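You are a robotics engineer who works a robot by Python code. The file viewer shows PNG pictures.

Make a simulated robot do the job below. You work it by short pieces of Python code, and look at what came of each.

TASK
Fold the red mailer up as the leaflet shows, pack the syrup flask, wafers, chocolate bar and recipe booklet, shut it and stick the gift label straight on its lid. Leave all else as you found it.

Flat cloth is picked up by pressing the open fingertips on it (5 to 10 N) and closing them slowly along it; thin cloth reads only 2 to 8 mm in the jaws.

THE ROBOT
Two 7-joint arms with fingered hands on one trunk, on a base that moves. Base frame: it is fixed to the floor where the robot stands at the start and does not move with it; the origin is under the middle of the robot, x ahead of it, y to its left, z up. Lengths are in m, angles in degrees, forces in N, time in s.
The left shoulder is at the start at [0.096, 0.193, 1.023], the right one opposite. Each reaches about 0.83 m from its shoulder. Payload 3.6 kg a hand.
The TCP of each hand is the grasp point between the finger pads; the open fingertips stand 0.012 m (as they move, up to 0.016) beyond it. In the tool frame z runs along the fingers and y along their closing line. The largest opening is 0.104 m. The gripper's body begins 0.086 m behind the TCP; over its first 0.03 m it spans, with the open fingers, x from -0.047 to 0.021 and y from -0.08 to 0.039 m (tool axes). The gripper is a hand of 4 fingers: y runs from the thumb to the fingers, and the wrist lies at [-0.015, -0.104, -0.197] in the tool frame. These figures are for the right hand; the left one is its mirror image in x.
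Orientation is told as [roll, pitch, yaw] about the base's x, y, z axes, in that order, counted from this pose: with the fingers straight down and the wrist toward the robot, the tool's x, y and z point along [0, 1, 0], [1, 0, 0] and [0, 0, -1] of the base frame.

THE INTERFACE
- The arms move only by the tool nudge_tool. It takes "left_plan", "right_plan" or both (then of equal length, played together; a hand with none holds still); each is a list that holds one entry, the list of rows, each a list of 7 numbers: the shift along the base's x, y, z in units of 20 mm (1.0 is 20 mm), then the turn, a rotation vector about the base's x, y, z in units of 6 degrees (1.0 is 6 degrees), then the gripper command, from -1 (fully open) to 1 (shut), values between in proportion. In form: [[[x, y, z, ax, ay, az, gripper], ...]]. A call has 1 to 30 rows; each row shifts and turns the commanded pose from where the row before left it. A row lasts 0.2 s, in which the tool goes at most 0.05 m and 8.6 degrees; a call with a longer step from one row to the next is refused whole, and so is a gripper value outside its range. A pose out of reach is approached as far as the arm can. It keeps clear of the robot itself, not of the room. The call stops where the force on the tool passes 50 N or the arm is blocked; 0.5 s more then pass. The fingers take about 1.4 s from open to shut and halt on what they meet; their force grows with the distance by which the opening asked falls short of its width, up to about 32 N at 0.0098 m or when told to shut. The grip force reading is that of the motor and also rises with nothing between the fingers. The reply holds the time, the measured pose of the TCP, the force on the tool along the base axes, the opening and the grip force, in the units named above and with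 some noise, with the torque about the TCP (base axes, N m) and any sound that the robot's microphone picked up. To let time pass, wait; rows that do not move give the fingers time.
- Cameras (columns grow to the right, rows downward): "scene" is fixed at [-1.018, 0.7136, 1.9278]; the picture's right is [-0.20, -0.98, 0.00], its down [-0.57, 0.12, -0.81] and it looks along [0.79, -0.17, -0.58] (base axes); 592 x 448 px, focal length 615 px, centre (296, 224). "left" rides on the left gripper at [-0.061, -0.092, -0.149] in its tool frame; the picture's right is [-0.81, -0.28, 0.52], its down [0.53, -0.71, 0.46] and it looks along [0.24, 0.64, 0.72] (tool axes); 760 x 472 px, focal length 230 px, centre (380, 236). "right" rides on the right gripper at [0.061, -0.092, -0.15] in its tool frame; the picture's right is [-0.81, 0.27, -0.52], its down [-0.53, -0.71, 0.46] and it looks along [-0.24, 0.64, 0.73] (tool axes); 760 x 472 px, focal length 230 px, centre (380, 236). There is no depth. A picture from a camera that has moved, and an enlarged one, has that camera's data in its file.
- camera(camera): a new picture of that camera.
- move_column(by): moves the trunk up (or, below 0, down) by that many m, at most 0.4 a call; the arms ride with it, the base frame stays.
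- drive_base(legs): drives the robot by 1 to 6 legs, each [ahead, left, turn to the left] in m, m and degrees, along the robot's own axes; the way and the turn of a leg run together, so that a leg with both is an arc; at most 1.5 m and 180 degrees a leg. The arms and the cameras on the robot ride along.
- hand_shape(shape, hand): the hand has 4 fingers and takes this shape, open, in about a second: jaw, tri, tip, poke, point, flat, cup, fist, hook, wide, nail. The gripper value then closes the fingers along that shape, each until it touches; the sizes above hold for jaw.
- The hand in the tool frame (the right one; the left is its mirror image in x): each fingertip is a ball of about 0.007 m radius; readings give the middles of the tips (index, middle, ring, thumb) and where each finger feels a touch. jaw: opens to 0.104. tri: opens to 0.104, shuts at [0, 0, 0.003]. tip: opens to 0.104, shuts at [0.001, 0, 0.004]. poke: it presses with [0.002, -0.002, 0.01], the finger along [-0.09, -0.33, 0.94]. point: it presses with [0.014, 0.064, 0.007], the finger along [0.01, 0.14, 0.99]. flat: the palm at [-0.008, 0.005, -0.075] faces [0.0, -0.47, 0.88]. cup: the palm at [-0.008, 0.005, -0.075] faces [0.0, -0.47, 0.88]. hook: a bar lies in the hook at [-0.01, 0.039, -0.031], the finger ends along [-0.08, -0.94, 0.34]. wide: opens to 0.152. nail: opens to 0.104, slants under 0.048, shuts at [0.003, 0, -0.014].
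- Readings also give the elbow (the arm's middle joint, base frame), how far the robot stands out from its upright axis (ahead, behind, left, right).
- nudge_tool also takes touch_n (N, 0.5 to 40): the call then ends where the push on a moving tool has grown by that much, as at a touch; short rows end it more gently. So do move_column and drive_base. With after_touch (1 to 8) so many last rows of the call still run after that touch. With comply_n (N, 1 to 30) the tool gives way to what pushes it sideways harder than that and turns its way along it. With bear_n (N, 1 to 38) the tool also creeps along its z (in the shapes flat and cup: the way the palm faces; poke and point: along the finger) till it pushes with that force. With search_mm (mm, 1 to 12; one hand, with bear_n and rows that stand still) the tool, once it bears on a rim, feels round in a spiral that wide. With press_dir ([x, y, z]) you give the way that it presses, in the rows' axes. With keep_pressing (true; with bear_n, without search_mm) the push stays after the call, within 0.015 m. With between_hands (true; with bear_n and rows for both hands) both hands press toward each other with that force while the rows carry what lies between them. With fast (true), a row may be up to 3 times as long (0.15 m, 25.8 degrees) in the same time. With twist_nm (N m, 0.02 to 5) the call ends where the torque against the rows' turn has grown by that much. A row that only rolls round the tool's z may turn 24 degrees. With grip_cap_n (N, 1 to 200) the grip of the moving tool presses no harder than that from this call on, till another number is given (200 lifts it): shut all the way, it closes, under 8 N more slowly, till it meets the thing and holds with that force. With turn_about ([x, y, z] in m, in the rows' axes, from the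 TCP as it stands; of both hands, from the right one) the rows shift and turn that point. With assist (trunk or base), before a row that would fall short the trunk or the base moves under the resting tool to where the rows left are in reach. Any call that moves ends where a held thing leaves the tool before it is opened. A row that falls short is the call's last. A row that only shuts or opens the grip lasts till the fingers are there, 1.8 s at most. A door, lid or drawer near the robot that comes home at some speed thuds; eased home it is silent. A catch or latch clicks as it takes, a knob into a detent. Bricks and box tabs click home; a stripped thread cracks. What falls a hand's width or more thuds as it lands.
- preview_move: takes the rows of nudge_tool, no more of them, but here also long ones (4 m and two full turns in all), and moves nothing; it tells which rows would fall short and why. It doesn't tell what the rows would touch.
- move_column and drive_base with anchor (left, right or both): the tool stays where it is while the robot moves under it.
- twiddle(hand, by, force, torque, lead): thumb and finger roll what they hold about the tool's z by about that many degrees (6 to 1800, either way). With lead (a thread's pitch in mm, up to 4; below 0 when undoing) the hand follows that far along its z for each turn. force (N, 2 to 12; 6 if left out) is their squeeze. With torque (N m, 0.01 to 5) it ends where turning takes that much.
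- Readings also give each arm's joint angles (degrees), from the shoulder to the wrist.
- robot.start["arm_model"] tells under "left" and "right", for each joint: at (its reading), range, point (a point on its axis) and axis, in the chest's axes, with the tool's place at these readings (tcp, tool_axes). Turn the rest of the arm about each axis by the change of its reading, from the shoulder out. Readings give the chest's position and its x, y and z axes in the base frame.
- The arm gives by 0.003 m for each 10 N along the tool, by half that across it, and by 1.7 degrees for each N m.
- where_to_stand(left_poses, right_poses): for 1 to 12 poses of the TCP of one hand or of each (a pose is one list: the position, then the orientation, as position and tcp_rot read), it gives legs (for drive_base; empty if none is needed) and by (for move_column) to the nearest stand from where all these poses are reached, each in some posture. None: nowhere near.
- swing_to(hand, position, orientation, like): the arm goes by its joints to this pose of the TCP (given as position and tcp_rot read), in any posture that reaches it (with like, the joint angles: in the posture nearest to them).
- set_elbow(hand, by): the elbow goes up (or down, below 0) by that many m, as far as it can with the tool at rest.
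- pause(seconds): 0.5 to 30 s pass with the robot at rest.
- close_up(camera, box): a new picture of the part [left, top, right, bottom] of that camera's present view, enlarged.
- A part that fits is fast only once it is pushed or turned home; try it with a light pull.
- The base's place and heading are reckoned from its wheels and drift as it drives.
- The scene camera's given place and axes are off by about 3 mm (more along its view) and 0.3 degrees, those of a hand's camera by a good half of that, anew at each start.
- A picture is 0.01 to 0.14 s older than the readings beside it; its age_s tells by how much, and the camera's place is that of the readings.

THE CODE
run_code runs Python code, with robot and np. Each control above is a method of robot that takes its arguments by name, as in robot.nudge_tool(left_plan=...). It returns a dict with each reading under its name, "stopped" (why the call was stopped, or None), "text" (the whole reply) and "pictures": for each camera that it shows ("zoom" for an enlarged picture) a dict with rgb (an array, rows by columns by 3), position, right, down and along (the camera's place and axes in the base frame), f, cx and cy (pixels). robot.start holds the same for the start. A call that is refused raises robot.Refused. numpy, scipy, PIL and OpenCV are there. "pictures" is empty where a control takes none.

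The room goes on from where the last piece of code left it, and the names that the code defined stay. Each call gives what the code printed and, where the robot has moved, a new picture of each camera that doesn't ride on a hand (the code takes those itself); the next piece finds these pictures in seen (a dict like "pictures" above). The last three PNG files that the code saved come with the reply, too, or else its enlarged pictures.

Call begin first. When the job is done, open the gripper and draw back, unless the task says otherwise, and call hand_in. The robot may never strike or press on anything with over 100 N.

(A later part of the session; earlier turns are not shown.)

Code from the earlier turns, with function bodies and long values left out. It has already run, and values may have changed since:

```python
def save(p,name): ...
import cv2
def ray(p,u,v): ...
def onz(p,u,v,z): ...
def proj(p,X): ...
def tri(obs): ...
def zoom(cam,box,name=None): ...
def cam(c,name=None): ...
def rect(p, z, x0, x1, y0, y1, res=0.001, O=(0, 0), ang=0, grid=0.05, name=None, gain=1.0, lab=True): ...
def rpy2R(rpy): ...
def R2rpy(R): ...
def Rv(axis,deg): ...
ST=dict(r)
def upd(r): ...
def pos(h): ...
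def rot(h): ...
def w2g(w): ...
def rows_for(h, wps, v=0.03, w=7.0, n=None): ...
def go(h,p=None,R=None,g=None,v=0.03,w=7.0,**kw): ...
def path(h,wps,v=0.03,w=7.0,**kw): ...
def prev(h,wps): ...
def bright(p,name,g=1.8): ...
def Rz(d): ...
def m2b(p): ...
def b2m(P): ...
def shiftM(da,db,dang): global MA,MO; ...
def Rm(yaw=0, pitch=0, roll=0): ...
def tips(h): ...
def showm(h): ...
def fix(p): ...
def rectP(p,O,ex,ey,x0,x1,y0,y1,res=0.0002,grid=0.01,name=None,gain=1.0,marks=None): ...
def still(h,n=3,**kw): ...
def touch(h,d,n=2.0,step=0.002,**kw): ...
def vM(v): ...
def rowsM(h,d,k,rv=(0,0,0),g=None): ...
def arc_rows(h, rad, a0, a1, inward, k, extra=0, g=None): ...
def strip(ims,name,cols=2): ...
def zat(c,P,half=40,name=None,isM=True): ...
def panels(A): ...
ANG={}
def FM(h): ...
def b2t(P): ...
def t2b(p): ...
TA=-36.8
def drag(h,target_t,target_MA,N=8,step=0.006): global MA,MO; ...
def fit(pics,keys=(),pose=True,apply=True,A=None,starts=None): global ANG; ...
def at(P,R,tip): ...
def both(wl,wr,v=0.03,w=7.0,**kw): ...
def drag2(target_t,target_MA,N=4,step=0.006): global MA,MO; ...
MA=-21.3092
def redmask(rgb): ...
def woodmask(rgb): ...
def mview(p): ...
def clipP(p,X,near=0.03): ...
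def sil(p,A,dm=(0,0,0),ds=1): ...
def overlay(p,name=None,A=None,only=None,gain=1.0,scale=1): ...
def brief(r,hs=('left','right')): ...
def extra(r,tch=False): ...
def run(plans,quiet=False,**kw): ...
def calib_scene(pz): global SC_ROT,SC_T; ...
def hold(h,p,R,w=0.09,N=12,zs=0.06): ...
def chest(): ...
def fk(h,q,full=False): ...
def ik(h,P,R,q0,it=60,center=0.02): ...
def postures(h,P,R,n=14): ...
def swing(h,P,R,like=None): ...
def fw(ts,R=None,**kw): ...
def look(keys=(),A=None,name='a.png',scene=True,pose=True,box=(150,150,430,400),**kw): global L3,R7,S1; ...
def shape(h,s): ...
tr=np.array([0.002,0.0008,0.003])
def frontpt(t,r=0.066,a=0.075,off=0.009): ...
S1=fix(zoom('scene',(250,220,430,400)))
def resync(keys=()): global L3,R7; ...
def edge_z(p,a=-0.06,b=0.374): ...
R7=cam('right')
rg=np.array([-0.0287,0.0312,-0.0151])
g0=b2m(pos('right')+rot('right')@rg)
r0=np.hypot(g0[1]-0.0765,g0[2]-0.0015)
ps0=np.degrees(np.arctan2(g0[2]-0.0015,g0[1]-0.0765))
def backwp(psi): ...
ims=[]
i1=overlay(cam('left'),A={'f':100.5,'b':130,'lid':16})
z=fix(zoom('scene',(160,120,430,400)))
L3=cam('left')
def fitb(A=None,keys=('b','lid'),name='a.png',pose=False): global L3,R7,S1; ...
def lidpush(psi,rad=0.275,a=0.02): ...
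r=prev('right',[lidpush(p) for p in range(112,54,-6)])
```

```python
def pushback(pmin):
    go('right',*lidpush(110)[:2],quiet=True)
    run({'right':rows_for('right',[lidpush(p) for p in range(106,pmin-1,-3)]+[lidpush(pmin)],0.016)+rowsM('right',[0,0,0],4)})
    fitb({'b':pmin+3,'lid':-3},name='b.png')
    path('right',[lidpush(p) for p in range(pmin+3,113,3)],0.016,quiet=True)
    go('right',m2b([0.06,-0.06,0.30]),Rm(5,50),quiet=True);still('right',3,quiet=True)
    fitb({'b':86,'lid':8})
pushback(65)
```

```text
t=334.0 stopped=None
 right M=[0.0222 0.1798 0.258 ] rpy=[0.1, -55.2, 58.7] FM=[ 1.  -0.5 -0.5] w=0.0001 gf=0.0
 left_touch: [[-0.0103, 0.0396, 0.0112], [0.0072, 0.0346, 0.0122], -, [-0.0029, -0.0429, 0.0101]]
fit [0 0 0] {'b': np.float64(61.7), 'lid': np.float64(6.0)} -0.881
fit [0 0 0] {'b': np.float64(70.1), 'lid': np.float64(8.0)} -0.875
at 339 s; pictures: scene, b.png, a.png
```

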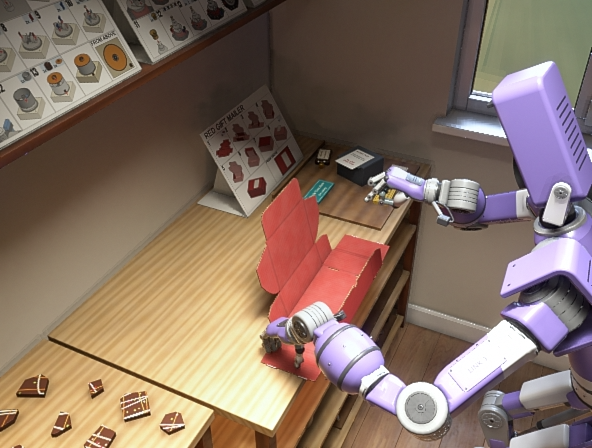

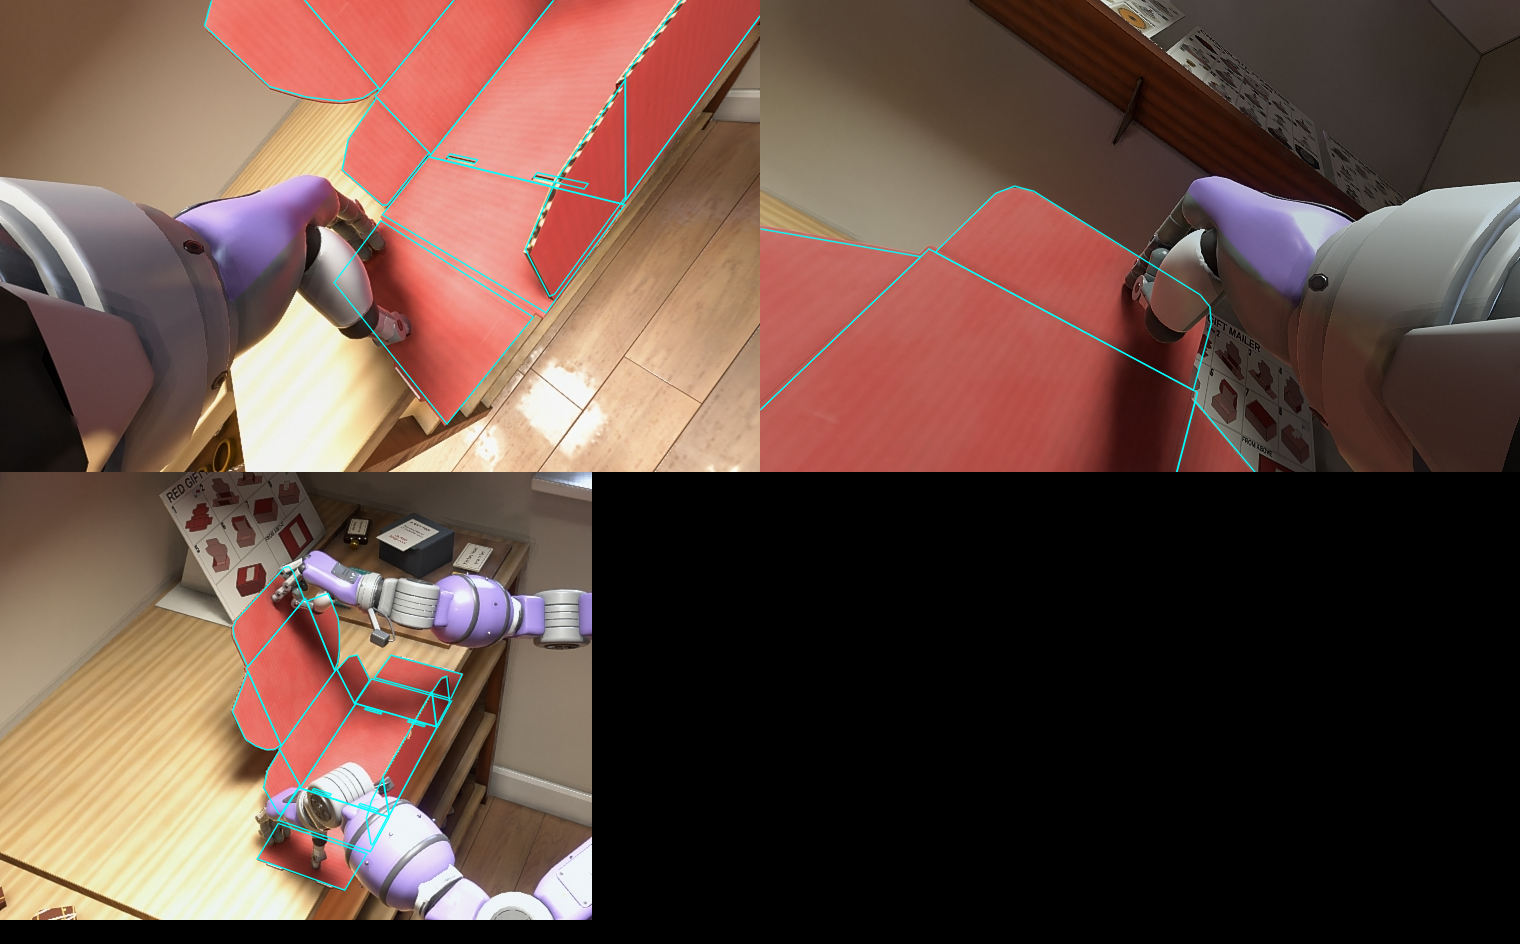

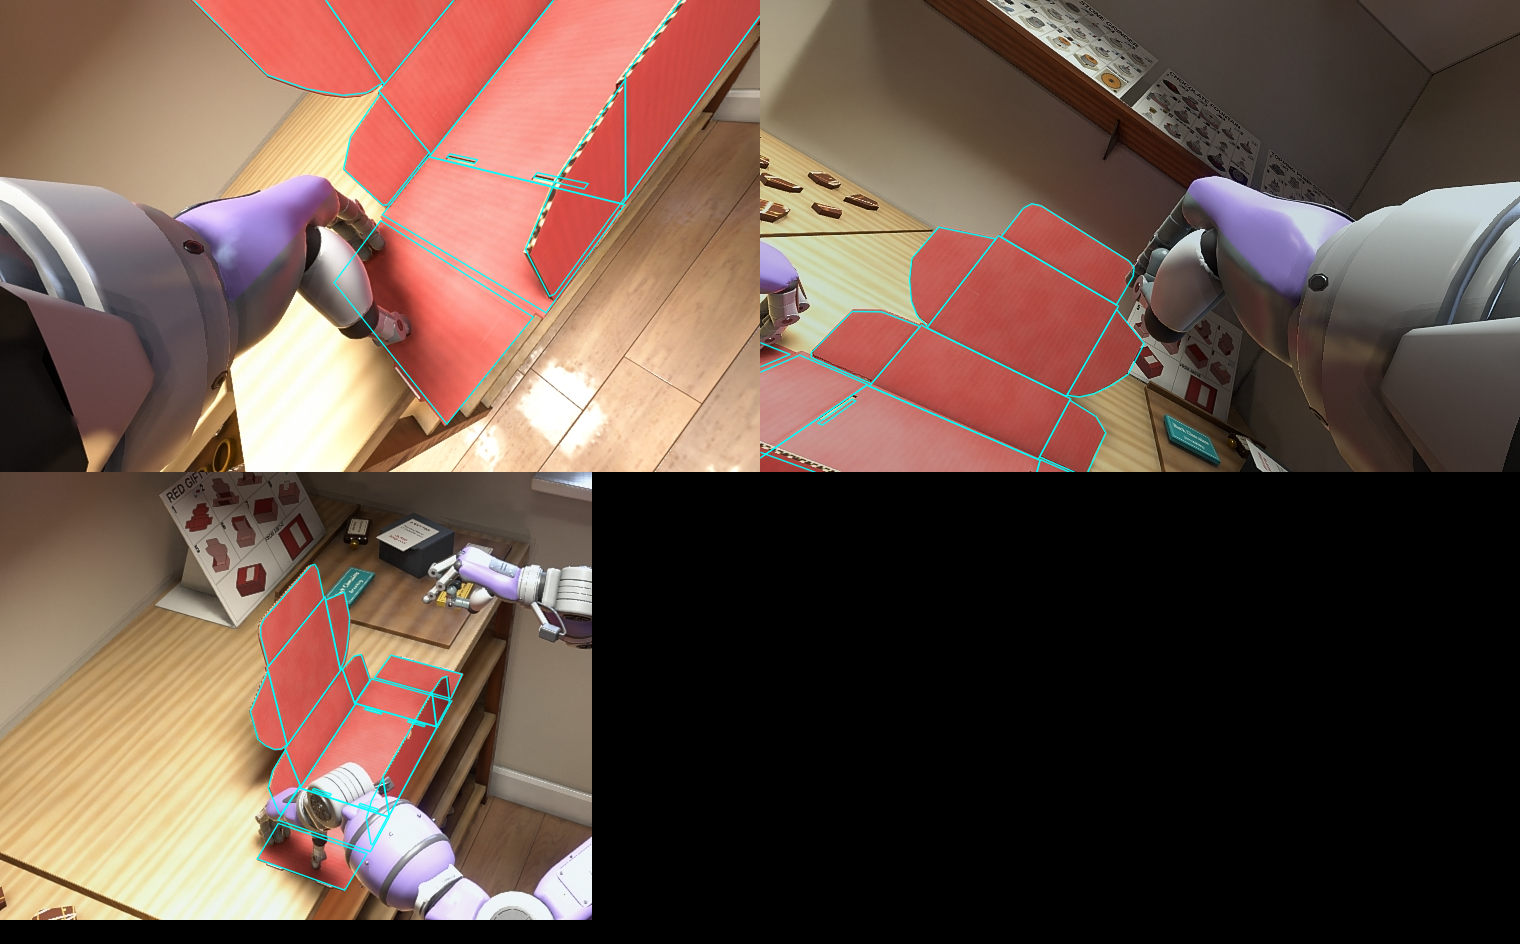

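```python
shape('right','hook')
def backwp(psi,dr=0):
    rad=np.interp(psi,[60,110,150],[0.282,0.279,0.274])+dr;pt=np.interp(psi,[62,100,150],[39.5,47,45]);R=Rm(0,pt);t=np.radians(psi)
    return (at([0.035,0.0765+rad*np.cos(t),0.0015+rad*np.sin(t)],R,rg),R,None)
path('right',[backwp(100,0.06),backwp(85,0.06),backwp(71,0.05)],quiet=True)
path('right',[backwp(71,0)],0.01)
def pullto(pmax,pfrom,pback):
    run({'right':rows_for('right',[backwp(p) for p in range(pfrom,pmax,3)]+[backwp(pmax)],0.016)+rowsM('right',[0,0,0],4)})
    fitb({'b':pmax-10,'lid':16},name=None)
    path('right',[backwp(p) for p in range(pmax-3,pback,-3)]+[backwp(pback)],0.016,quiet=True)
    for p in range(pback-2,70,-2):
        if not any(ST_touch('right')): break
        r=run({'right':rows_for('right',[backwp(p)],0.016)+rowsM('right',[0,0,0],2)},quiet=True)
    print('free at',p+2)
    fitb({'b':84,'lid':10});return p+2
_upd=upd
def upd(r):
    for h in('left','right'): ST[h+'_touch']=r.get(h+'_touch')
    return _upd(r)
def ST_touch(h): return ST.get(h+'_touch') or []
pf=pullto(120,74,96)
```

```text
t=345.5 stopped=None
 right M=[0.0056 0.1533 0.2371] rpy=[0.3, -41.2, 53.3] FM=[-0.4  1.1  2.8] w=0.0399 gf=0.1
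 left_touch: [[-0.0096, 0.0396, 0.0105], [0.0074, 0.0346, 0.0117], -, [-0.0033, -0.0436, 0.011]] | right_touch: [-, -, -, [0.044, 0.0329, -0.0446]]
t=349.8 stopped=None
 right M=[ 0.0082 -0.0715  0.2048] rpy=[-0.2, -46.3, 54.4] FM=[-0.5  0.4 -0.4] w=0.0401 gf=0.0
 left_touch: [[-0.0096, 0.0399, 0.0113], [0.0072, 0.0357, 0.0118], -, [-0.0027, -0.0424, 0.0121]] | right_touch: [-, -, [-0.0283, 0.0239, -0.0166], -]
fit [0 0 0] {'b': np.float64(114.5), 'lid': np.float64(11.0)} -0.812
free at 96
fit [0 0 0] {'b': np.float64(90.9), 'lid': np.float64(11.0)} -0.856
at 352 s; pictures: scene, a.png
```

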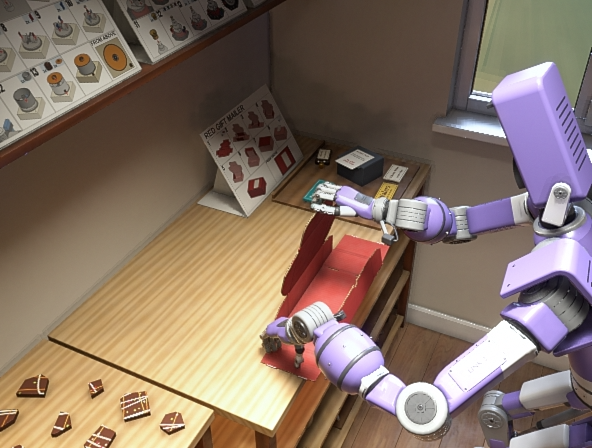

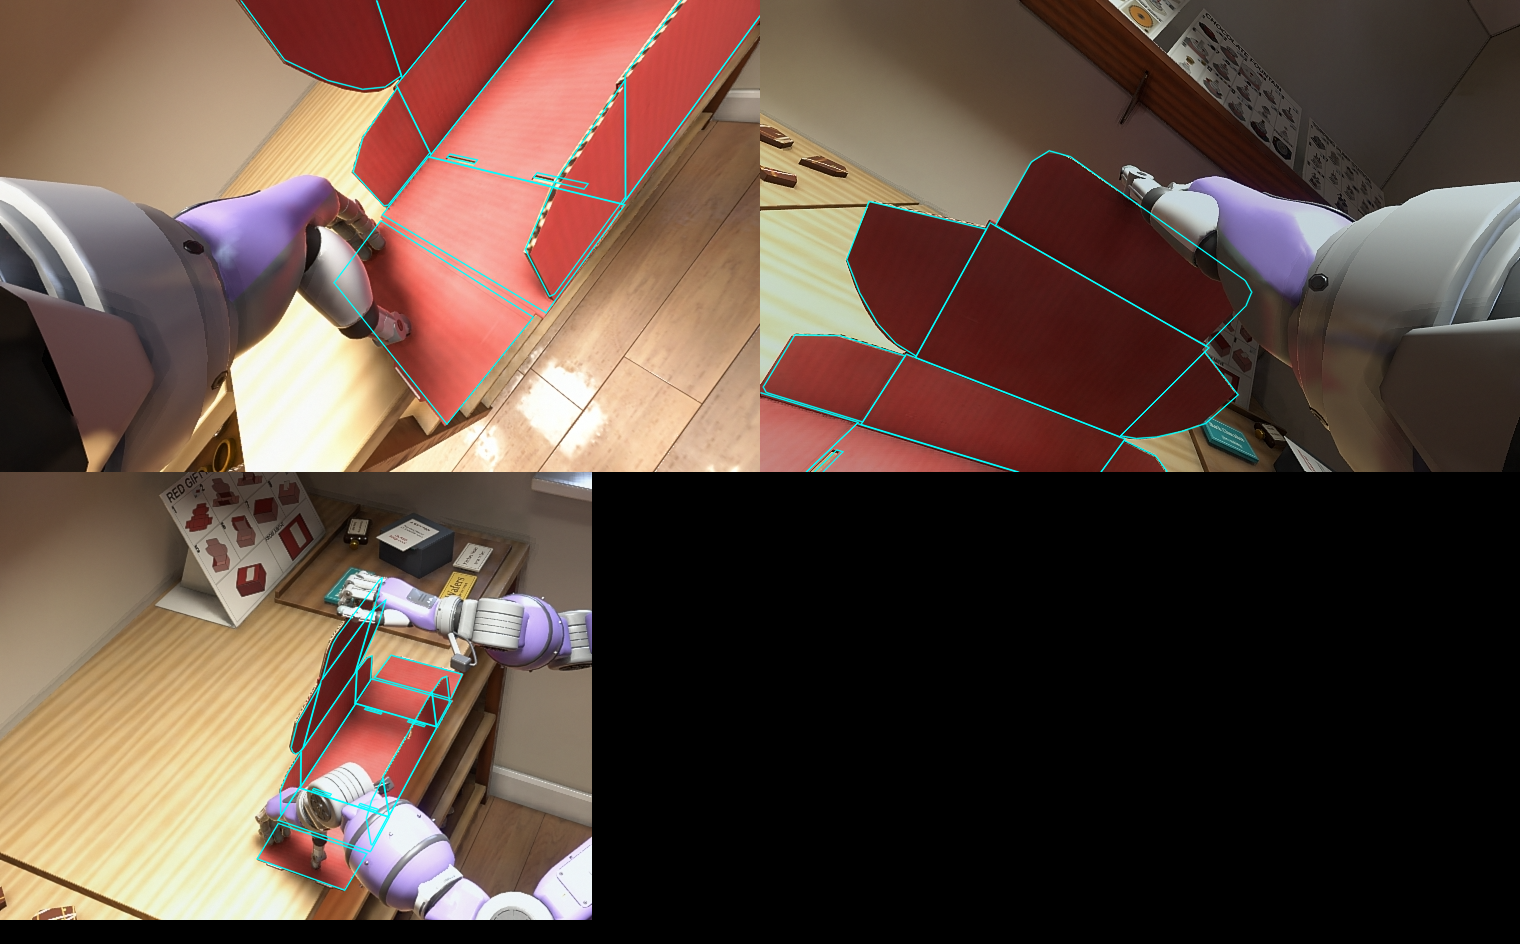

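```python
go('right',pos('right')+vM([0,0.002,0.045]),v=0.01,quiet=True)
go('right',m2b([0.06,-0.06,0.30]),Rm(5,50),quiet=True)
shape('right','poke')
go('right',*lidpush(108)[:2],quiet=True)
run({'right':rows_for('right',[lidpush(p) for p in range(105,83,-3)],0.012)+rowsM('right',[0,0,0],3)},quiet=True)
path('right',[lidpush(95),(m2b([0.12,-0.06,0.28]),Rm(15,40),None),(m2b([0.24,-0.08,0.20]),Rm(30,0),None)],quiet=True)
go('left',pos('left')+[0,0,0.02],g=w2g(0.08),quiet=True)
go('left',m2b([-0.26,-0.05,0.17]),Rm(-35,0),quiet=True)
fitb({'b':80,'lid':9},pose=True)
print(b2t(m2b([0,0,0])),MA-TA)
```

```text
fit [-0.0001  0.0009  0.2063] {'b': np.float64(78.6), 'lid': np.float64(8.7)} -0.872
[-0.0988  0.3926 -0.    ] 0.8049843079199519
at 368 s; pictures: scene, a.png
```

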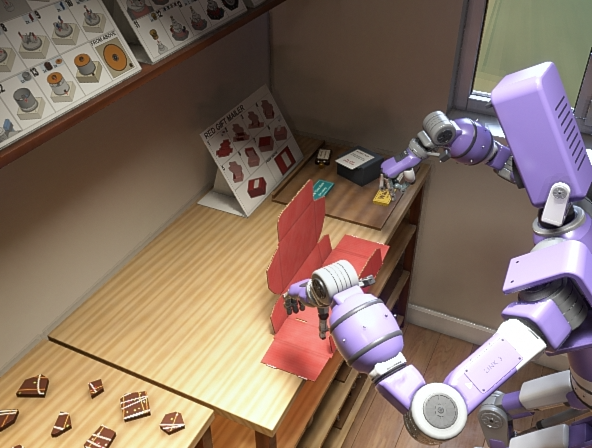

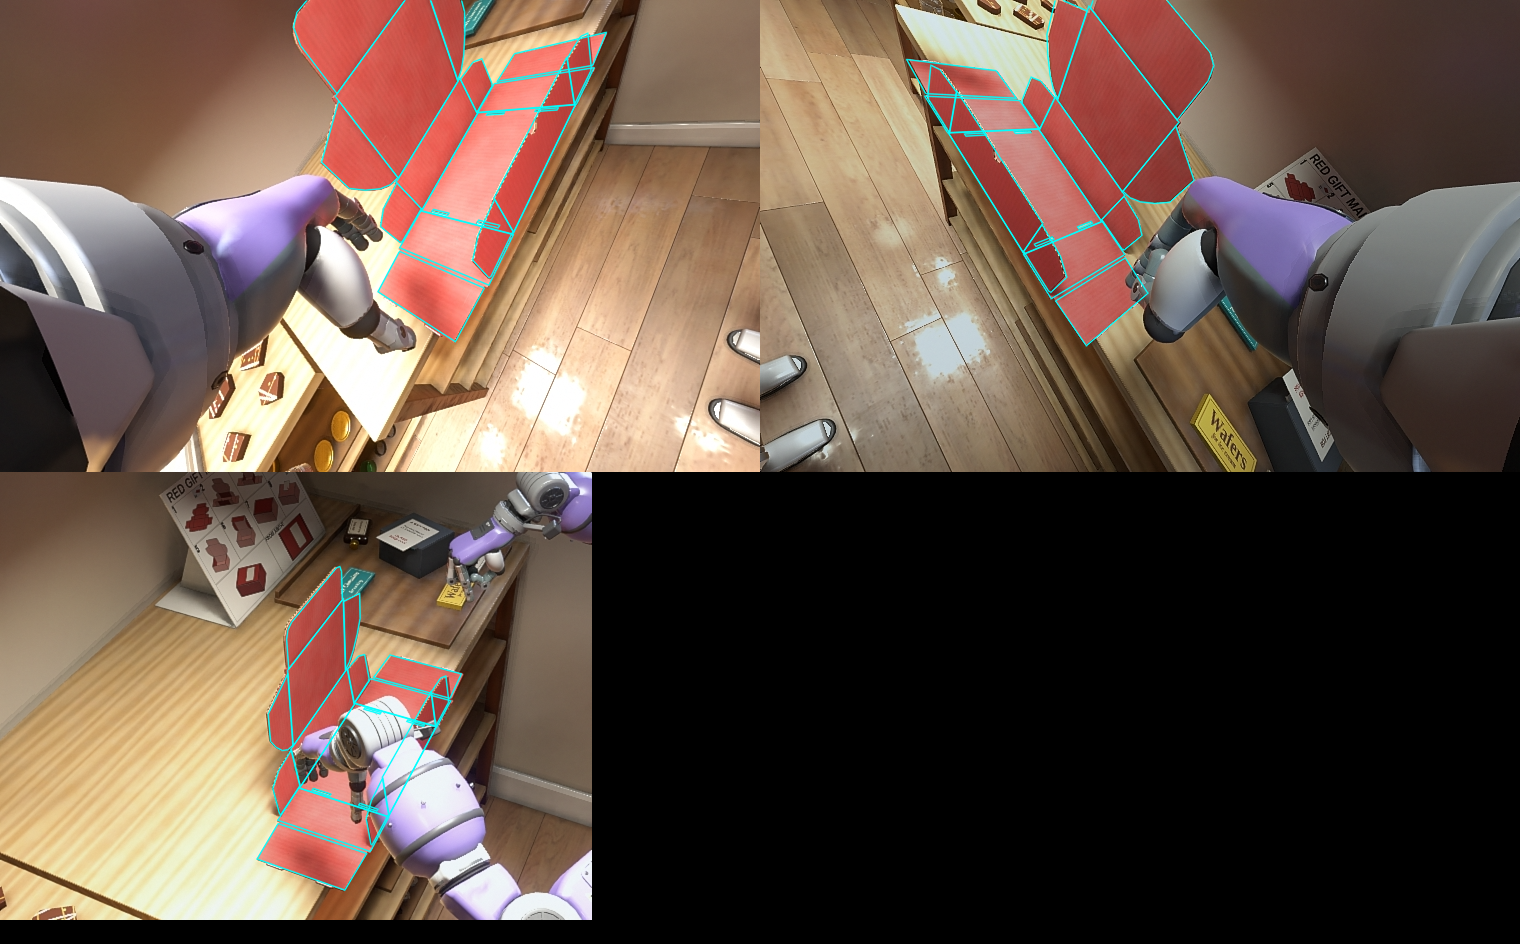

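```python
from scipy.optimize import brentq
def chain(M,T,Ls,k,out):
    M=np.array(M,float);T=np.array(T,float);D=np.linalg.norm(T-M)
    def pts(f):
        an=np.cumsum([0,f,k*f]);return np.cumsum(np.c_[np.cos(an),np.sin(an)]*np.array(Ls)[:,None],0)
    if D>=sum(Ls)*0.999: f=0
    else:
        try: f=brentq(lambda f:np.linalg.norm(pts(f)[-1])-D,0,2.0)
        except ValueError: f=2.0
    P=pts(f);a=np.arctan2(P[-1,1],P[-1,0]);c,s=np.cos(-a),np.sin(-a);P=P@np.array([[c,s],[-s,c]])*D/np.linalg.norm(P[-1])
    e=(T-M)/D;o=np.array(out,float);o=o-e*(o@e);o/=np.linalg.norm(o)
    return [M]+[M+e*p[0]-o*p[1] for p in P]
def handmodel(h,tp=None):
    tp=np.array(ST[h+'_fingertips'] if tp is None else tp,float).copy()
    if h=='left': tp[:,0]*=-1
    S=[];names=[]
    def cap(a,b,r0,r1,nm,n=None):
        a=np.array(a,float);b=np.array(b,float);n=n or max(2,int(np.linalg.norm(b-a)/0.006)+1)
        for s in np.linspace(0,1,n): S.append([*(a+(b-a)*s),r0+(r1-r0)*s]);names.append(nm)
    MC=[(0.008,0.033,-0.077),(-0.011,0.037,-0.076),(-0.030,0.033,-0.079)]
    for i,nm in enumerate(('idx','mid','ring')):
        c=chain(MC[i],tp[i],(0.045,0.022,0.016),0.8,(0,1,0.3) if tp[i][1]>-0.001 else (0,1,1))
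        for j in range(3): cap(c[j],c[j+1],0.0085,0.0085 if j<2 else 0.0075,nm+str(j))
        cap(MC[i],(MC[i][0]*0.8-0.003,-0.03,-0.118),0.013,0.02,'palm')
    c=chain((0.004,-0.027,-0.094),tp[3],(0.047,0.033,0.021),1.0,(0,-1,0.3))
    cap(c[0],c[1],0.018,0.012,'thenar');cap(c[1],c[2],0.010,0.009,'th1');cap(c[2],c[3],0.009,0.0075,'th2')
    cap((-0.013,-0.052,-0.138),(-0.015,-0.104,-0.197),0.036,0.048,'wrist',5)
    cap((0.066,-0.098,-0.157),(0.072,-0.108,-0.168),0.017,0.017,'cam',2)
    S=np.array(S)
    if h=='left': S[:,0]*=-1
    return S,names
def polyd(P,X):
    n=np.cross(P[1]-P[0],P[2]-P[1]);n/=np.linalg.norm(n);dn=(X-P[0])@n
    ins=np.ones(len(X),bool);best=np.full(len(X),9.)
    for i in range(len(P)):
        a,b=P[i],P[(i+1)%len(P)];e=b-a
        ins&=(np.cross(e,X-a)@n>=0)
        t=np.clip((X-a)@e/(e@e),0,1);best=np.minimum(best,np.linalg.norm(X-a-t[:,None]*e,axis=1))
    return np.where(ins,np.abs(dn),best)
def clear(h,P,R,A,HM=None,top=4,other=None,skip=()):
    S,nm=HM or handmodel(h);X=np.array([b2m(P+R@s[:3]) for s in S]);out=[]
    for k,Q in panels(A).items():
        if k.startswith('slot') or k in skip: continue
        d=polyd(Q,X)-S[:,3]-0.0012;i=d.argmin();out.append((round(d[i]*1000),k,nm[i]))
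    T=np.array([b2t(m2b(x)) for x in X]);dz=np.where(T[:,1]>0.346,X[:,2],np.hypot(0.346-T[:,1],np.maximum(X[:,2],0)))-S[:,3];i=dz.argmin();out.append((round(dz[i]*1000),'table',nm[i]))
    if other is not None:
        oh,oP,oR,oHM=other;S2,n2=oHM or handmodel(oh);X2=np.array([b2m(oP+oR@s[:3]) for s in S2])
        D=np.linalg.norm(X[:,None]-X2[None],axis=2)-S[:,3][:,None]-S2[:,3][None];i,j=np.unravel_index(D.argmin(),D.shape);out.append((round(D[i,j]*1000),'OTHER '+n2[j],nm[i]))
    return sorted(out)[:top]
def drawhand(im,p,h):
    S,nm=handmodel(h);X=pos(h)+S[:,:3]@rot(h).T;uv=proj(p,X);d=(X-p['position'])@p['along']
    for (u,v),r_,dd in list(zip(uv,S[:,3],d))[::2]:
        if dd>0.05: cv2.circle(im,(int(u),int(v)),int(p['f']*r_/dd),(0,255,0),1)
    return im
ims=[]
for h in('left','right'):
    z=zat('scene',b2m(pos(h))+[0,-0.03,0.08],55);ims.append(drawhand(np.asarray(z['rgb']).astype(np.uint8).copy(),z,h))
strip(ims,'a.png')
```

```text
at 368 s; pictures: a.png
```

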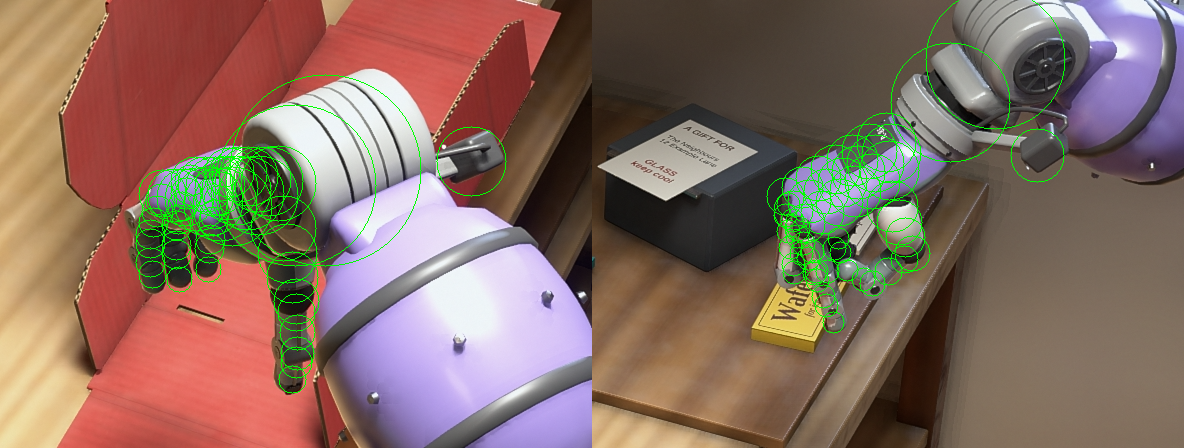

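```python
def earframe(key,eps,A):
    B=dict(A);B[key]=eps;P=panels(B)[key]
    e=P[1]-P[0];e/=np.linalg.norm(e);u=P[5]-P[0];u/=np.linalg.norm(u);O=P[0]-u*0.003
    B[key]=eps+1;P2=panels(B)[key];n=-(P2[1]-P[1]);n-=e*(n@e);n/=np.linalg.norm(n)
    return O,e,u,n
def earpt(key,eps,A,r=0.055,hh=0.025,off=0.009):
    O,e,u,n=earframe(key,eps,A);return O+r*e+hh*u+off*n
FLAT={'right':[[0.0123,0.096,-0.0246],[-0.0112,0.1065,-0.0194],[-0.0332,0.0987,-0.0242],[0.0418,0.0565,-0.0463]]}
def mir(tp): tp=np.array(tp,float).copy();tp[...,0]*=-1;return tp
FLAT['left']=mir(FLAT['right'])
def JAW(h,w):
    y=w/2+0.0072;tp=np.array([[0.006,y,0.004],[-0.011,y+0.0005,0.0042],[-0.0275,y+0.001,0.0003],[0.0002,-y-0.0005,0.003]]);return tp if h=='right' else mir(tp)
HL=handmodel('left',JAW('left',0.07));holdL=(m2b([-0.04,-0.003,0.014]),Rm(-65))
print('hold',clear('left',*holdL,ANG,HL,skip=('base',),top=6))
HF=handmodel('right',FLAT['right']);fi=np.array(FLAT['right'][0])
def backear(h,eps,A=None,**kw):
    A=ANG if A is None else A;s=1 if h=='right' else -1;key='eb'+h[0]
    yaw=np.interp(eps,[0,30,90,135],[95,95,72,38]);pt=np.interp(eps,[0,50,135],[0,0,-18]);hh=np.interp(eps,[0,50,110],[0.026,0.026,0.04])
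    R=Rm(s*yaw,pt);return (at(earpt(key,eps,A,hh=hh,r=kw.get('r',0.056)),R,FLAT[h][0]),R,None)
for e in(-12,0,15,30,45,60,75,90,105,120,135):
    P,R,_=backear('right',e);B=dict(ANG);B['ebr']=max(e,0)
    print(e,clear('right',P,R,B,HF,top=5,other=('left',*holdL,HL)))
for e in(-12,135): postures('right',*backear('right',e)[:2],n=1)
```

```text
hold [(2, 'table', 'mid2'), (25, 'f', 'thenar'), (29, 'b', 'ring1'), (31, 'sl', 'th2'), (40, 'efl', 'thenar'), (40, 'lid', 'palm')]
-12 [(10, 'ebr', 'idx1'), (10, 'table', 'mid2'), (24, 'sr', 'idx2'), (34, 'ir', 'th2'), (48, 'b', 'idx2')]
0 [(-1, 'ebr', 'idx1'), (13, 'table', 'mid2'), (18, 'sr', 'idx2'), (34, 'ir', 'idx2'), (45, 'b', 'mid2')]
15 [(0, 'ebr', 'idx2'), (15, 'table', 'mid2'), (18, 'sr', 'idx2'), (32, 'ir', 'idx2'), (38, 'b', 'mid2')]
30 [(0, 'ebr', 'idx2'), (17, 'sr', 'mid2'), (18, 'table', 'mid2'), (32, 'b', 'mid2'), (36, 'ir', 'idx2')]
45 [(0, 'ebr', 'idx2'), (18, 'sr', 'mid2'), (21, 'table', 'mid2'), (28, 'b', 'mid2'), (34, 'base', 'mid2')]
60 [(0, 'ebr', 'idx2'), (22, 'sr', 'mid2'), (25, 'b', 'mid2'), (25, 'table', 'mid2'), (31, 'base', 'mid2')]
75 [(0, 'ebr', 'idx2'), (22, 'b', 'ring2'), (27, 'sr', 'mid2'), (29, 'table', 'mid2'), (30, 'base', 'mid2')]
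90 [(-2, 'ebr', 'mid2'), (15, 'b', 'ring2'), (30, 'sr', 'mid2'), (31, 'base', 'mid2'), (31, 'dr', 'ring1')]
105 [(-3, 'ebr', 'mid2'), (13, 'b', 'ring2'), (28, 'dr', 'ring1'), (33, 'base', 'mid2'), (33, 'lid', 'ring2')]
120 [(-5, 'ebr', 'mid2'), (10, 'b', 'ring2'), (28, 'dr', 'ring1'), (30, 'lid', 'ring2'), (33, 'base', 'mid2')]
135 [(-6, 'ebr', 'mid2'), (8, 'b', 'ring2'), (27, 'dr', 'ring1'), (27, 'lid', 'ring1'), (31, 'base', 'mid2')]
from now [ 101.   22.  -45.   22.   82.  -93. -102.] 0.1061 20 elbow [ 0.29 -0.22  0.26]
from now [ 96.  40. -65.  92.  69. -80.   9.] 0.0 35 elbow [ 0.38 -0.27  0.24]
at 368 s; pictures: none, as the robot has not moved
```

```python
both([(m2b([-0.28,-0.13,0.19]),Rm(-30,0),None)],[(m2b([0.27,-0.13,0.20]),Rm(30,0),None)],quiet=True)
r=upd(robot.drive_base(legs=[[0.12,0.0,0]]));print(r['robot x, y, heading'],b2m([*r['robot x, y, heading'][:2],0.8]))
L3=cam('left');R7=cam('right');fit([L3,R7],keys=['b']);calib_scene(zoom('scene',[150,150,430,400]))
def backear(h,eps,A=None,**kw):
    A=dict(ANG if A is None else A);s=1 if h=='right' else -1;key='eb'+h[0]
    yaw=np.interp(eps,[0,30,90,135],[92,92,66,32]);pt=np.interp(eps,[0,50,135],[0,0,-18]);hh=np.interp(eps,[0,50,110],[0.026,0.026,0.04])
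    R=Rm(s*yaw,pt);HM=handmodel(h,FLAT[h]);off=0.009;A[key]=eps
    P=at(earpt(key,eps,A,hh=hh,r=0.056,off=off),R,FLAT[h][0])
    if eps>60:
        d=[c for c in clear(h,P,R,A,HM,top=20) if c[1]==key][0][0]/1000
        P=at(earpt(key,eps,A,hh=hh,r=0.056,off=off-d),R,FLAT[h][0])
    return (P,R,None)
for e in(-12,135): postures('right',*backear('right',e)[:2],n=1)
go('left',m2b([-0.06,-0.02,0.14]),Rm(-65),g=w2g(0.07),quiet=True)
hold('left',[-0.04,-0.003],Rm(-65),0.07,18,zs=0.13)
shape('right','flat');still('right',3,quiet=True);print(ST['right_fingertips'])
P,R,_=backear('right',-14)
wp=[(P+vM([0.06,-0.03,0.12]),R,None),(P+vM([0.05,0,0.03]),R,None),(P,R,None)]
prev('right',wp+[backear('right',e) for e in range(0,136,15)]);
```

```text
[-0.1181, -0.0056, 54.4] [ 0.0011 -0.4679  0.    ]
fit [-0.0016  0.0005 -0.3153] {'b': np.float64(79.0)} -0.952
fit [ 0.0008 -0.0006  0.0463] {} -0.627
0.13558837644181254 [-0.0034  0.0046  0.    ]
from now [ 89.  38. -50.  52.  96. -87. -88.] 0.0 28 elbow [ 0.37 -0.15  0.22]
from now [ 90.  54. -67. 126.  63. -83.  35.] 0.0 18 elbow [ 0.43 -0.2   0.24]
t=377.9 stopped=None
 left M=[-0.0369 -0.0016  0.0146] rpy=[0.0, -0.1, -11.2] FM=[ 1.7 -0.8 19.8] w=0.0714 gf=0.0
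 left_touch: [-, [0.0091, 0.0414, 0.0126], -, [-0.003, -0.0476, 0.0113]]
[[0.0124, 0.0963, -0.0234], [-0.0113, 0.107, -0.0191], [-0.0332, 0.0979, -0.0242], [0.0396, 0.0572, -0.0466]]
every row is in reach
right fingertips at the last pose, as now bent (base frame): [[0.246, 0.355, 0.848], [0.27, 0.361, 0.84], [0.291, 0.352, 0.848], [0.216, 0.327, 0.882]]
at 381 s; pictures: scene, 518_zoom.png
```

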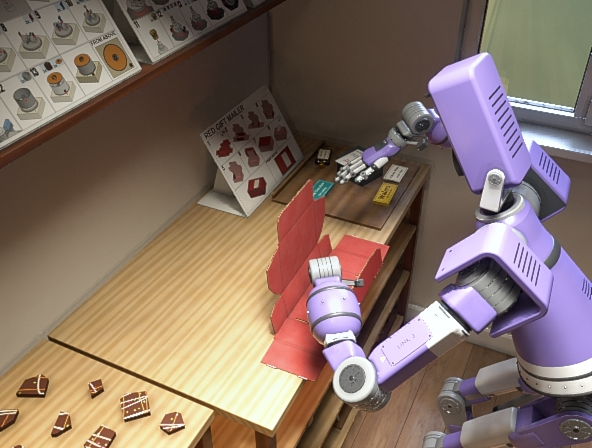

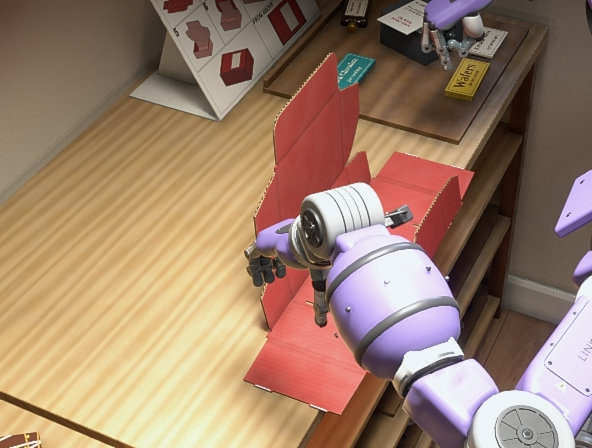

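```python
path('right',wp[:2],quiet=True);path('right',wp[2:],0.01,quiet=True)
ims=[overlay(fix(zoom('scene',(260,170,400,300))))]
for e0_,e1_ in((-5,45),(50,90),(95,135)):
    r=run({'right':rows_for('right',[backear('right',e) for e in range(e0_,e1_+1,5)],0.008,5)+rowsM('right',[0,0,0],3)})
    B=dict(ANG);B['ebr']=e1_
    ims.append(overlay(cam('right' if e1_!=90 else 'left'),A=B))
    if np.linalg.norm(FM('right'))>7 or r['stopped']: break
strip(ims,'a.png');overlay(cam('left'),'b.png',A=B,scale=1.5);
```

```text
t=390.3 stopped=None
 right M=[0.2571 0.0548 0.0091] rpy=[0.2, 0.0, 139.3] FM=[ 0.8  0.4 -1.5] w=0.0 gf=0.0
 left_touch: [[-0.01, 0.041, 0.0106], [0.0073, 0.041, 0.0113], -, [-0.0037, -0.042, 0.0116]] | right_touch: [[0.0169, 0.1051, -0.025], -, -, -]
t=394.6 stopped=None
 right M=[ 0.2185 -0.0004  0.0373] rpy=[0.0, 8.5, 119.6] FM=[ 0.4 -0.3  0.2] w=0.0961 gf=0.0
 left_touch: [[-0.0097, 0.041, 0.0113], [0.0074, 0.0415, 0.0107], -, [-0.0037, -0.042, 0.0101]] | right_touch: [[0.0156, 0.1041, -0.0236], [-0.0068, 0.115, -0.0186], -, -]
t=399.3 stopped=None
 right M=[ 0.1439 -0.0418  0.056 ] rpy=[0.0, 17.9, 86.0] FM=[ 1.  -0.4  0.9] w=0.0961 gf=0.1
 left_touch: [[-0.0095, 0.0405, 0.0111], [0.0067, 0.0418, 0.0106], -, [-0.0041, -0.0423, 0.0112]] | right_touch: [-, [-0.0056, 0.1143, -0.0176], -, -]
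at 399 s; pictures: scene, a.png, b.png
```

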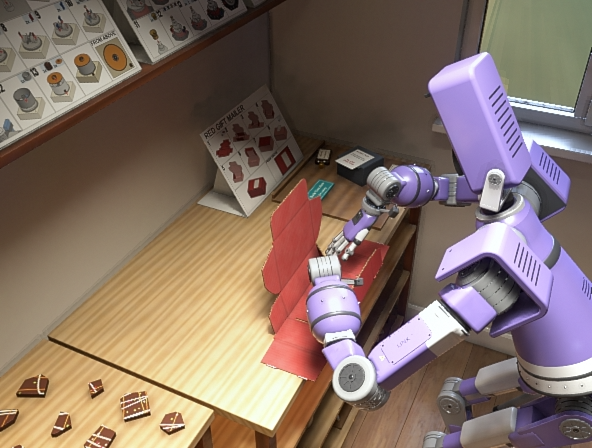

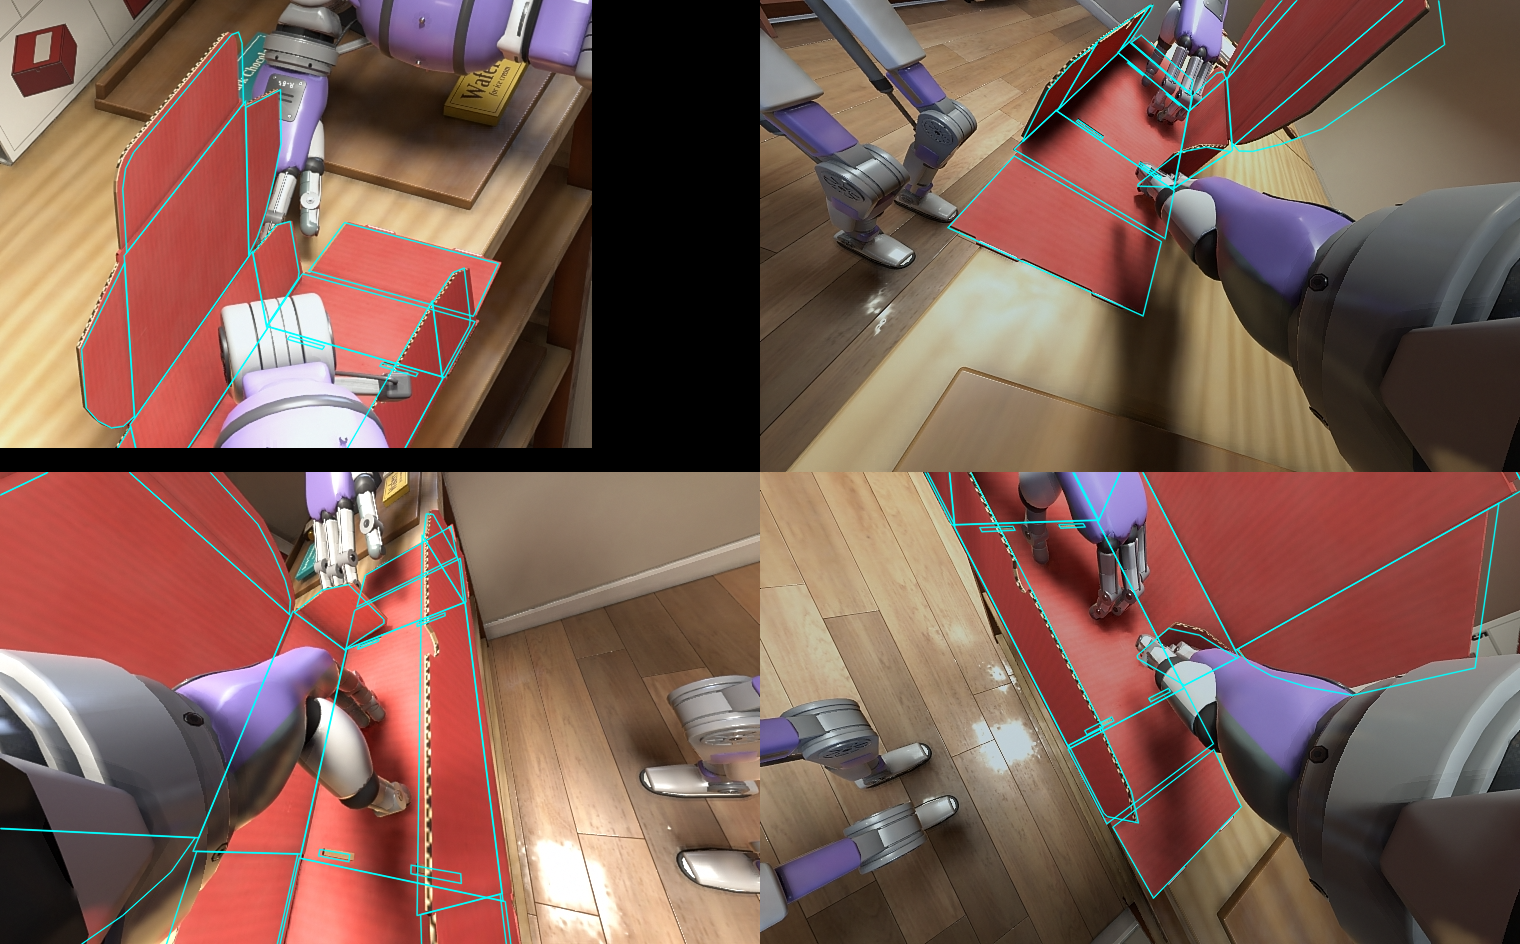

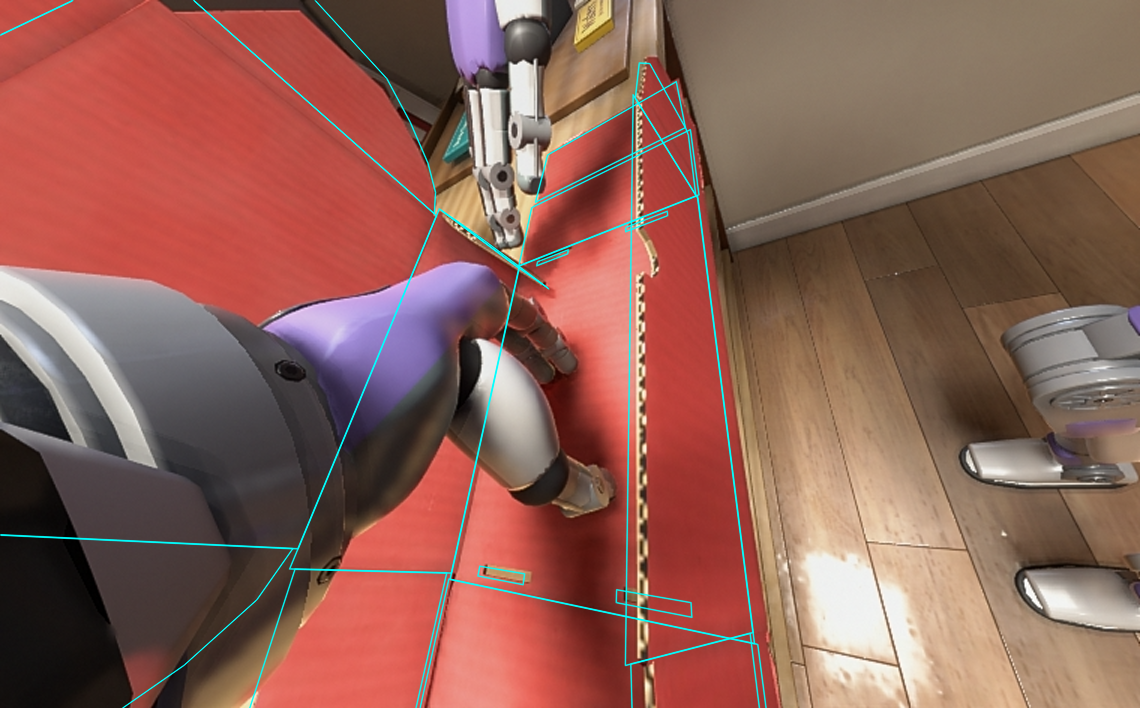

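```python
path('right',[backear('right',e) for e in range(130,64,-5)],0.008,5,quiet=True)
go('right',pos('right')+vM([0.04,-0.02,0.06]),quiet=True)
go('right',m2b([0.2,-0.05,0.16]),Rm(45,0),quiet=True)
def fan(p,key,vals,A=None,edge=None,im=None,hi=90):
    A=dict(ANG if A is None else A);im=np.asarray(p['rgb']).astype(np.uint8).copy() if im is None else im
    for v in vals:
        A[key]=v;P=panels(A)[key if edge is None else edge];X=clipP(p,np.array([m2b(q) for q in P]));uv=(proj(p,X)-0.5)*16
        cv2.polylines(im,[np.round(uv).astype(np.int32)],True,(0,255,0) if v==hi else (0,255,255),1,cv2.LINE_AA,4)
    return im
L3=cam('left');R7=cam('right');fit([L3,R7],keys=['b'],A={**ANG,'ebr':90})
z1=zat('left',[0.115,0.04,0.04],50);z2=zat('right',[0.115,0.04,0.04],60)
strip([fan(z1,'ebr',[80,90,100]),fan(z2,'ebr',[80,90,100]),overlay(L3),overlay(R7)],'a.png')
```

```text
fit [ 0.001  -0.0023  0.0431] {'b': np.float64(73.1)} -0.927
at 407 s; pictures: scene, a.png
```

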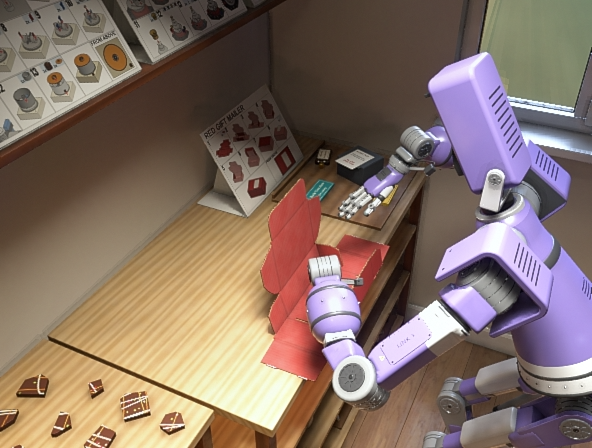

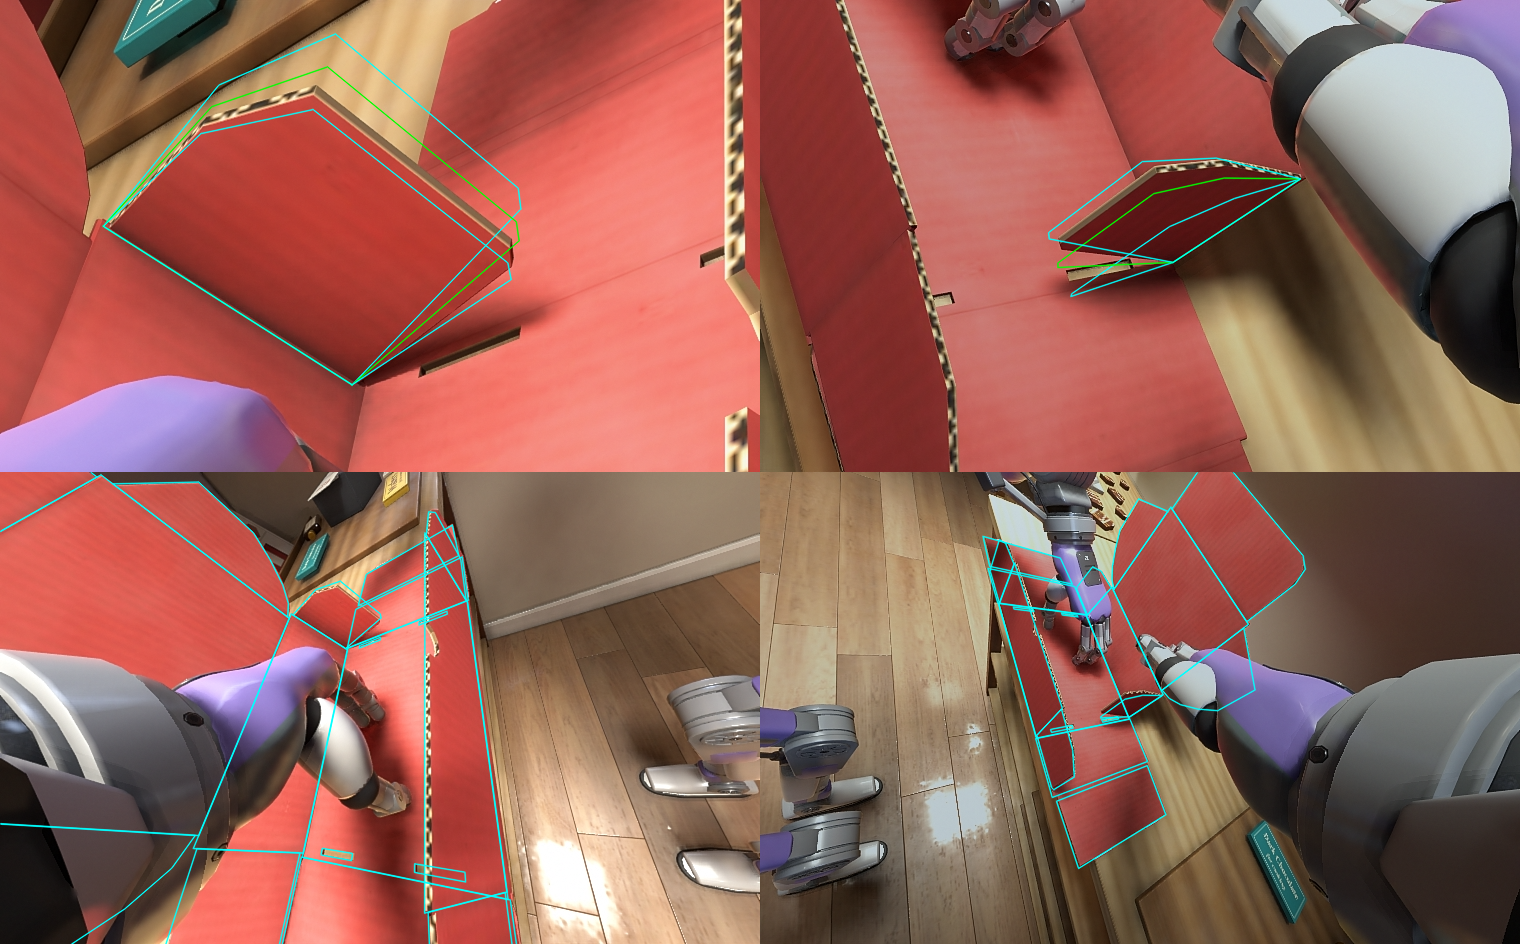

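```python
ANG['ebr']=96
shape('right','jaw');go('right',g=w2g(0.04),quiet=True);still('right',3,quiet=True);print(ST['right_fingertips'])
def frontear(h,eps,A=None,r=0.057):
    A=dict(ANG if A is None else A);s=1 if h=='right' else -1;key='ef'+h[0]
    yaw=np.interp(eps,[0,135],[15,112]);hh=np.interp(eps,[0,50,110],[0.026,0.026,0.04])
    R=Rm(s*yaw,0);return (at(earpt(key,eps,A,hh=hh,r=r,off=0.009),R,ST[h+'_fingertips'][3]),R,None)
HJ=handmodel('right');hl=('left',pos('left'),rot('left'),handmodel('left'))
A0={**ANG,'f':80}
for e in(-12,0,15,30,45,60,75,90,105,120,135):
    P,R,_=frontear('right',e,A0);B=dict(A0);B['efr']=max(e,0)
    print(e,clear('right',P,R,B,HJ,top=5,other=hl))
for e in(-12,135): postures('right',*frontear('right',e,A0)[:2],n=1)
```

```text
[[0.0054, 0.0272, 0.0037], [-0.0108, 0.0271, 0.0034], [-0.0268, 0.0287, 0.0003], [0.0002, -0.0279, 0.0032]]
-12 [(11, 'efr', 'thenar'), (13, 'sr', 'idx2'), (16, 'table', 'idx2'), (24, 'ir', 'ring2'), (30, 'base', 'idx2')]
0 [(0, 'efr', 'th2'), (15, 'sr', 'idx2'), (18, 'table', 'idx2'), (24, 'ir', 'ring2'), (33, 'base', 'idx2')]
15 [(0, 'efr', 'th2'), (17, 'sr', 'idx2'), (20, 'table', 'idx2'), (28, 'base', 'idx2'), (31, 'ir', 'th2')]
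30 [(0, 'efr', 'th2'), (20, 'sr', 'idx2'), (23, 'base', 'idx2'), (23, 'ebr', 'idx1'), (23, 'table', 'idx2')]
45 [(0, 'efr', 'th2'), (6, 'ebr', 'mid0'), (22, 'base', 'idx2'), (22, 'sr', 'idx2'), (25, 'table', 'idx2')]
60 [(-10, 'ebr', 'ring0'), (0, 'efr', 'th2'), (26, 'base', 'idx2'), (27, 'sr', 'th2'), (29, 'table', 'idx2')]
75 [(0, 'efr', 'th2'), (3, 'ebr', 'ring2'), (31, 'base', 'idx2'), (32, 'sr', 'th2'), (34, 'table', 'idx2')]
90 [(0, 'efr', 'th2'), (26, 'ebr', 'ring2'), (35, 'base', 'idx2'), (36, 'sr', 'th2'), (38, 'table', 'idx2')]
105 [(0, 'efr', 'th2'), (23, 'OTHER palm', 'ring0'), (31, 'ebr', 'th2'), (39, 'base', 'idx2'), (40, 'sr', 'th2')]
120 [(0, 'efr', 'th2'), (13, 'OTHER palm', 'ring0'), (29, 'f', 'idx1'), (37, 'ebr', 'th2'), (40, 'base', 'idx2')]
135 [(0, 'efr', 'th2'), (11, 'f', 'idx1'), (22, 'OTHER palm', 'ring0'), (38, 'base', 'idx2'), (41, 'table', 'mid2')]
from now [ 51.  60. -44. 144.  28. -78.  53.] 0.0016 0 elbow [ 0.46 -0.3   0.18]
from now [ 86.  40. -62. 107.  96. -78. -53.] 0.0 37 elbow [ 0.38 -0.16  0.21]
at 412 s; pictures: scene
```

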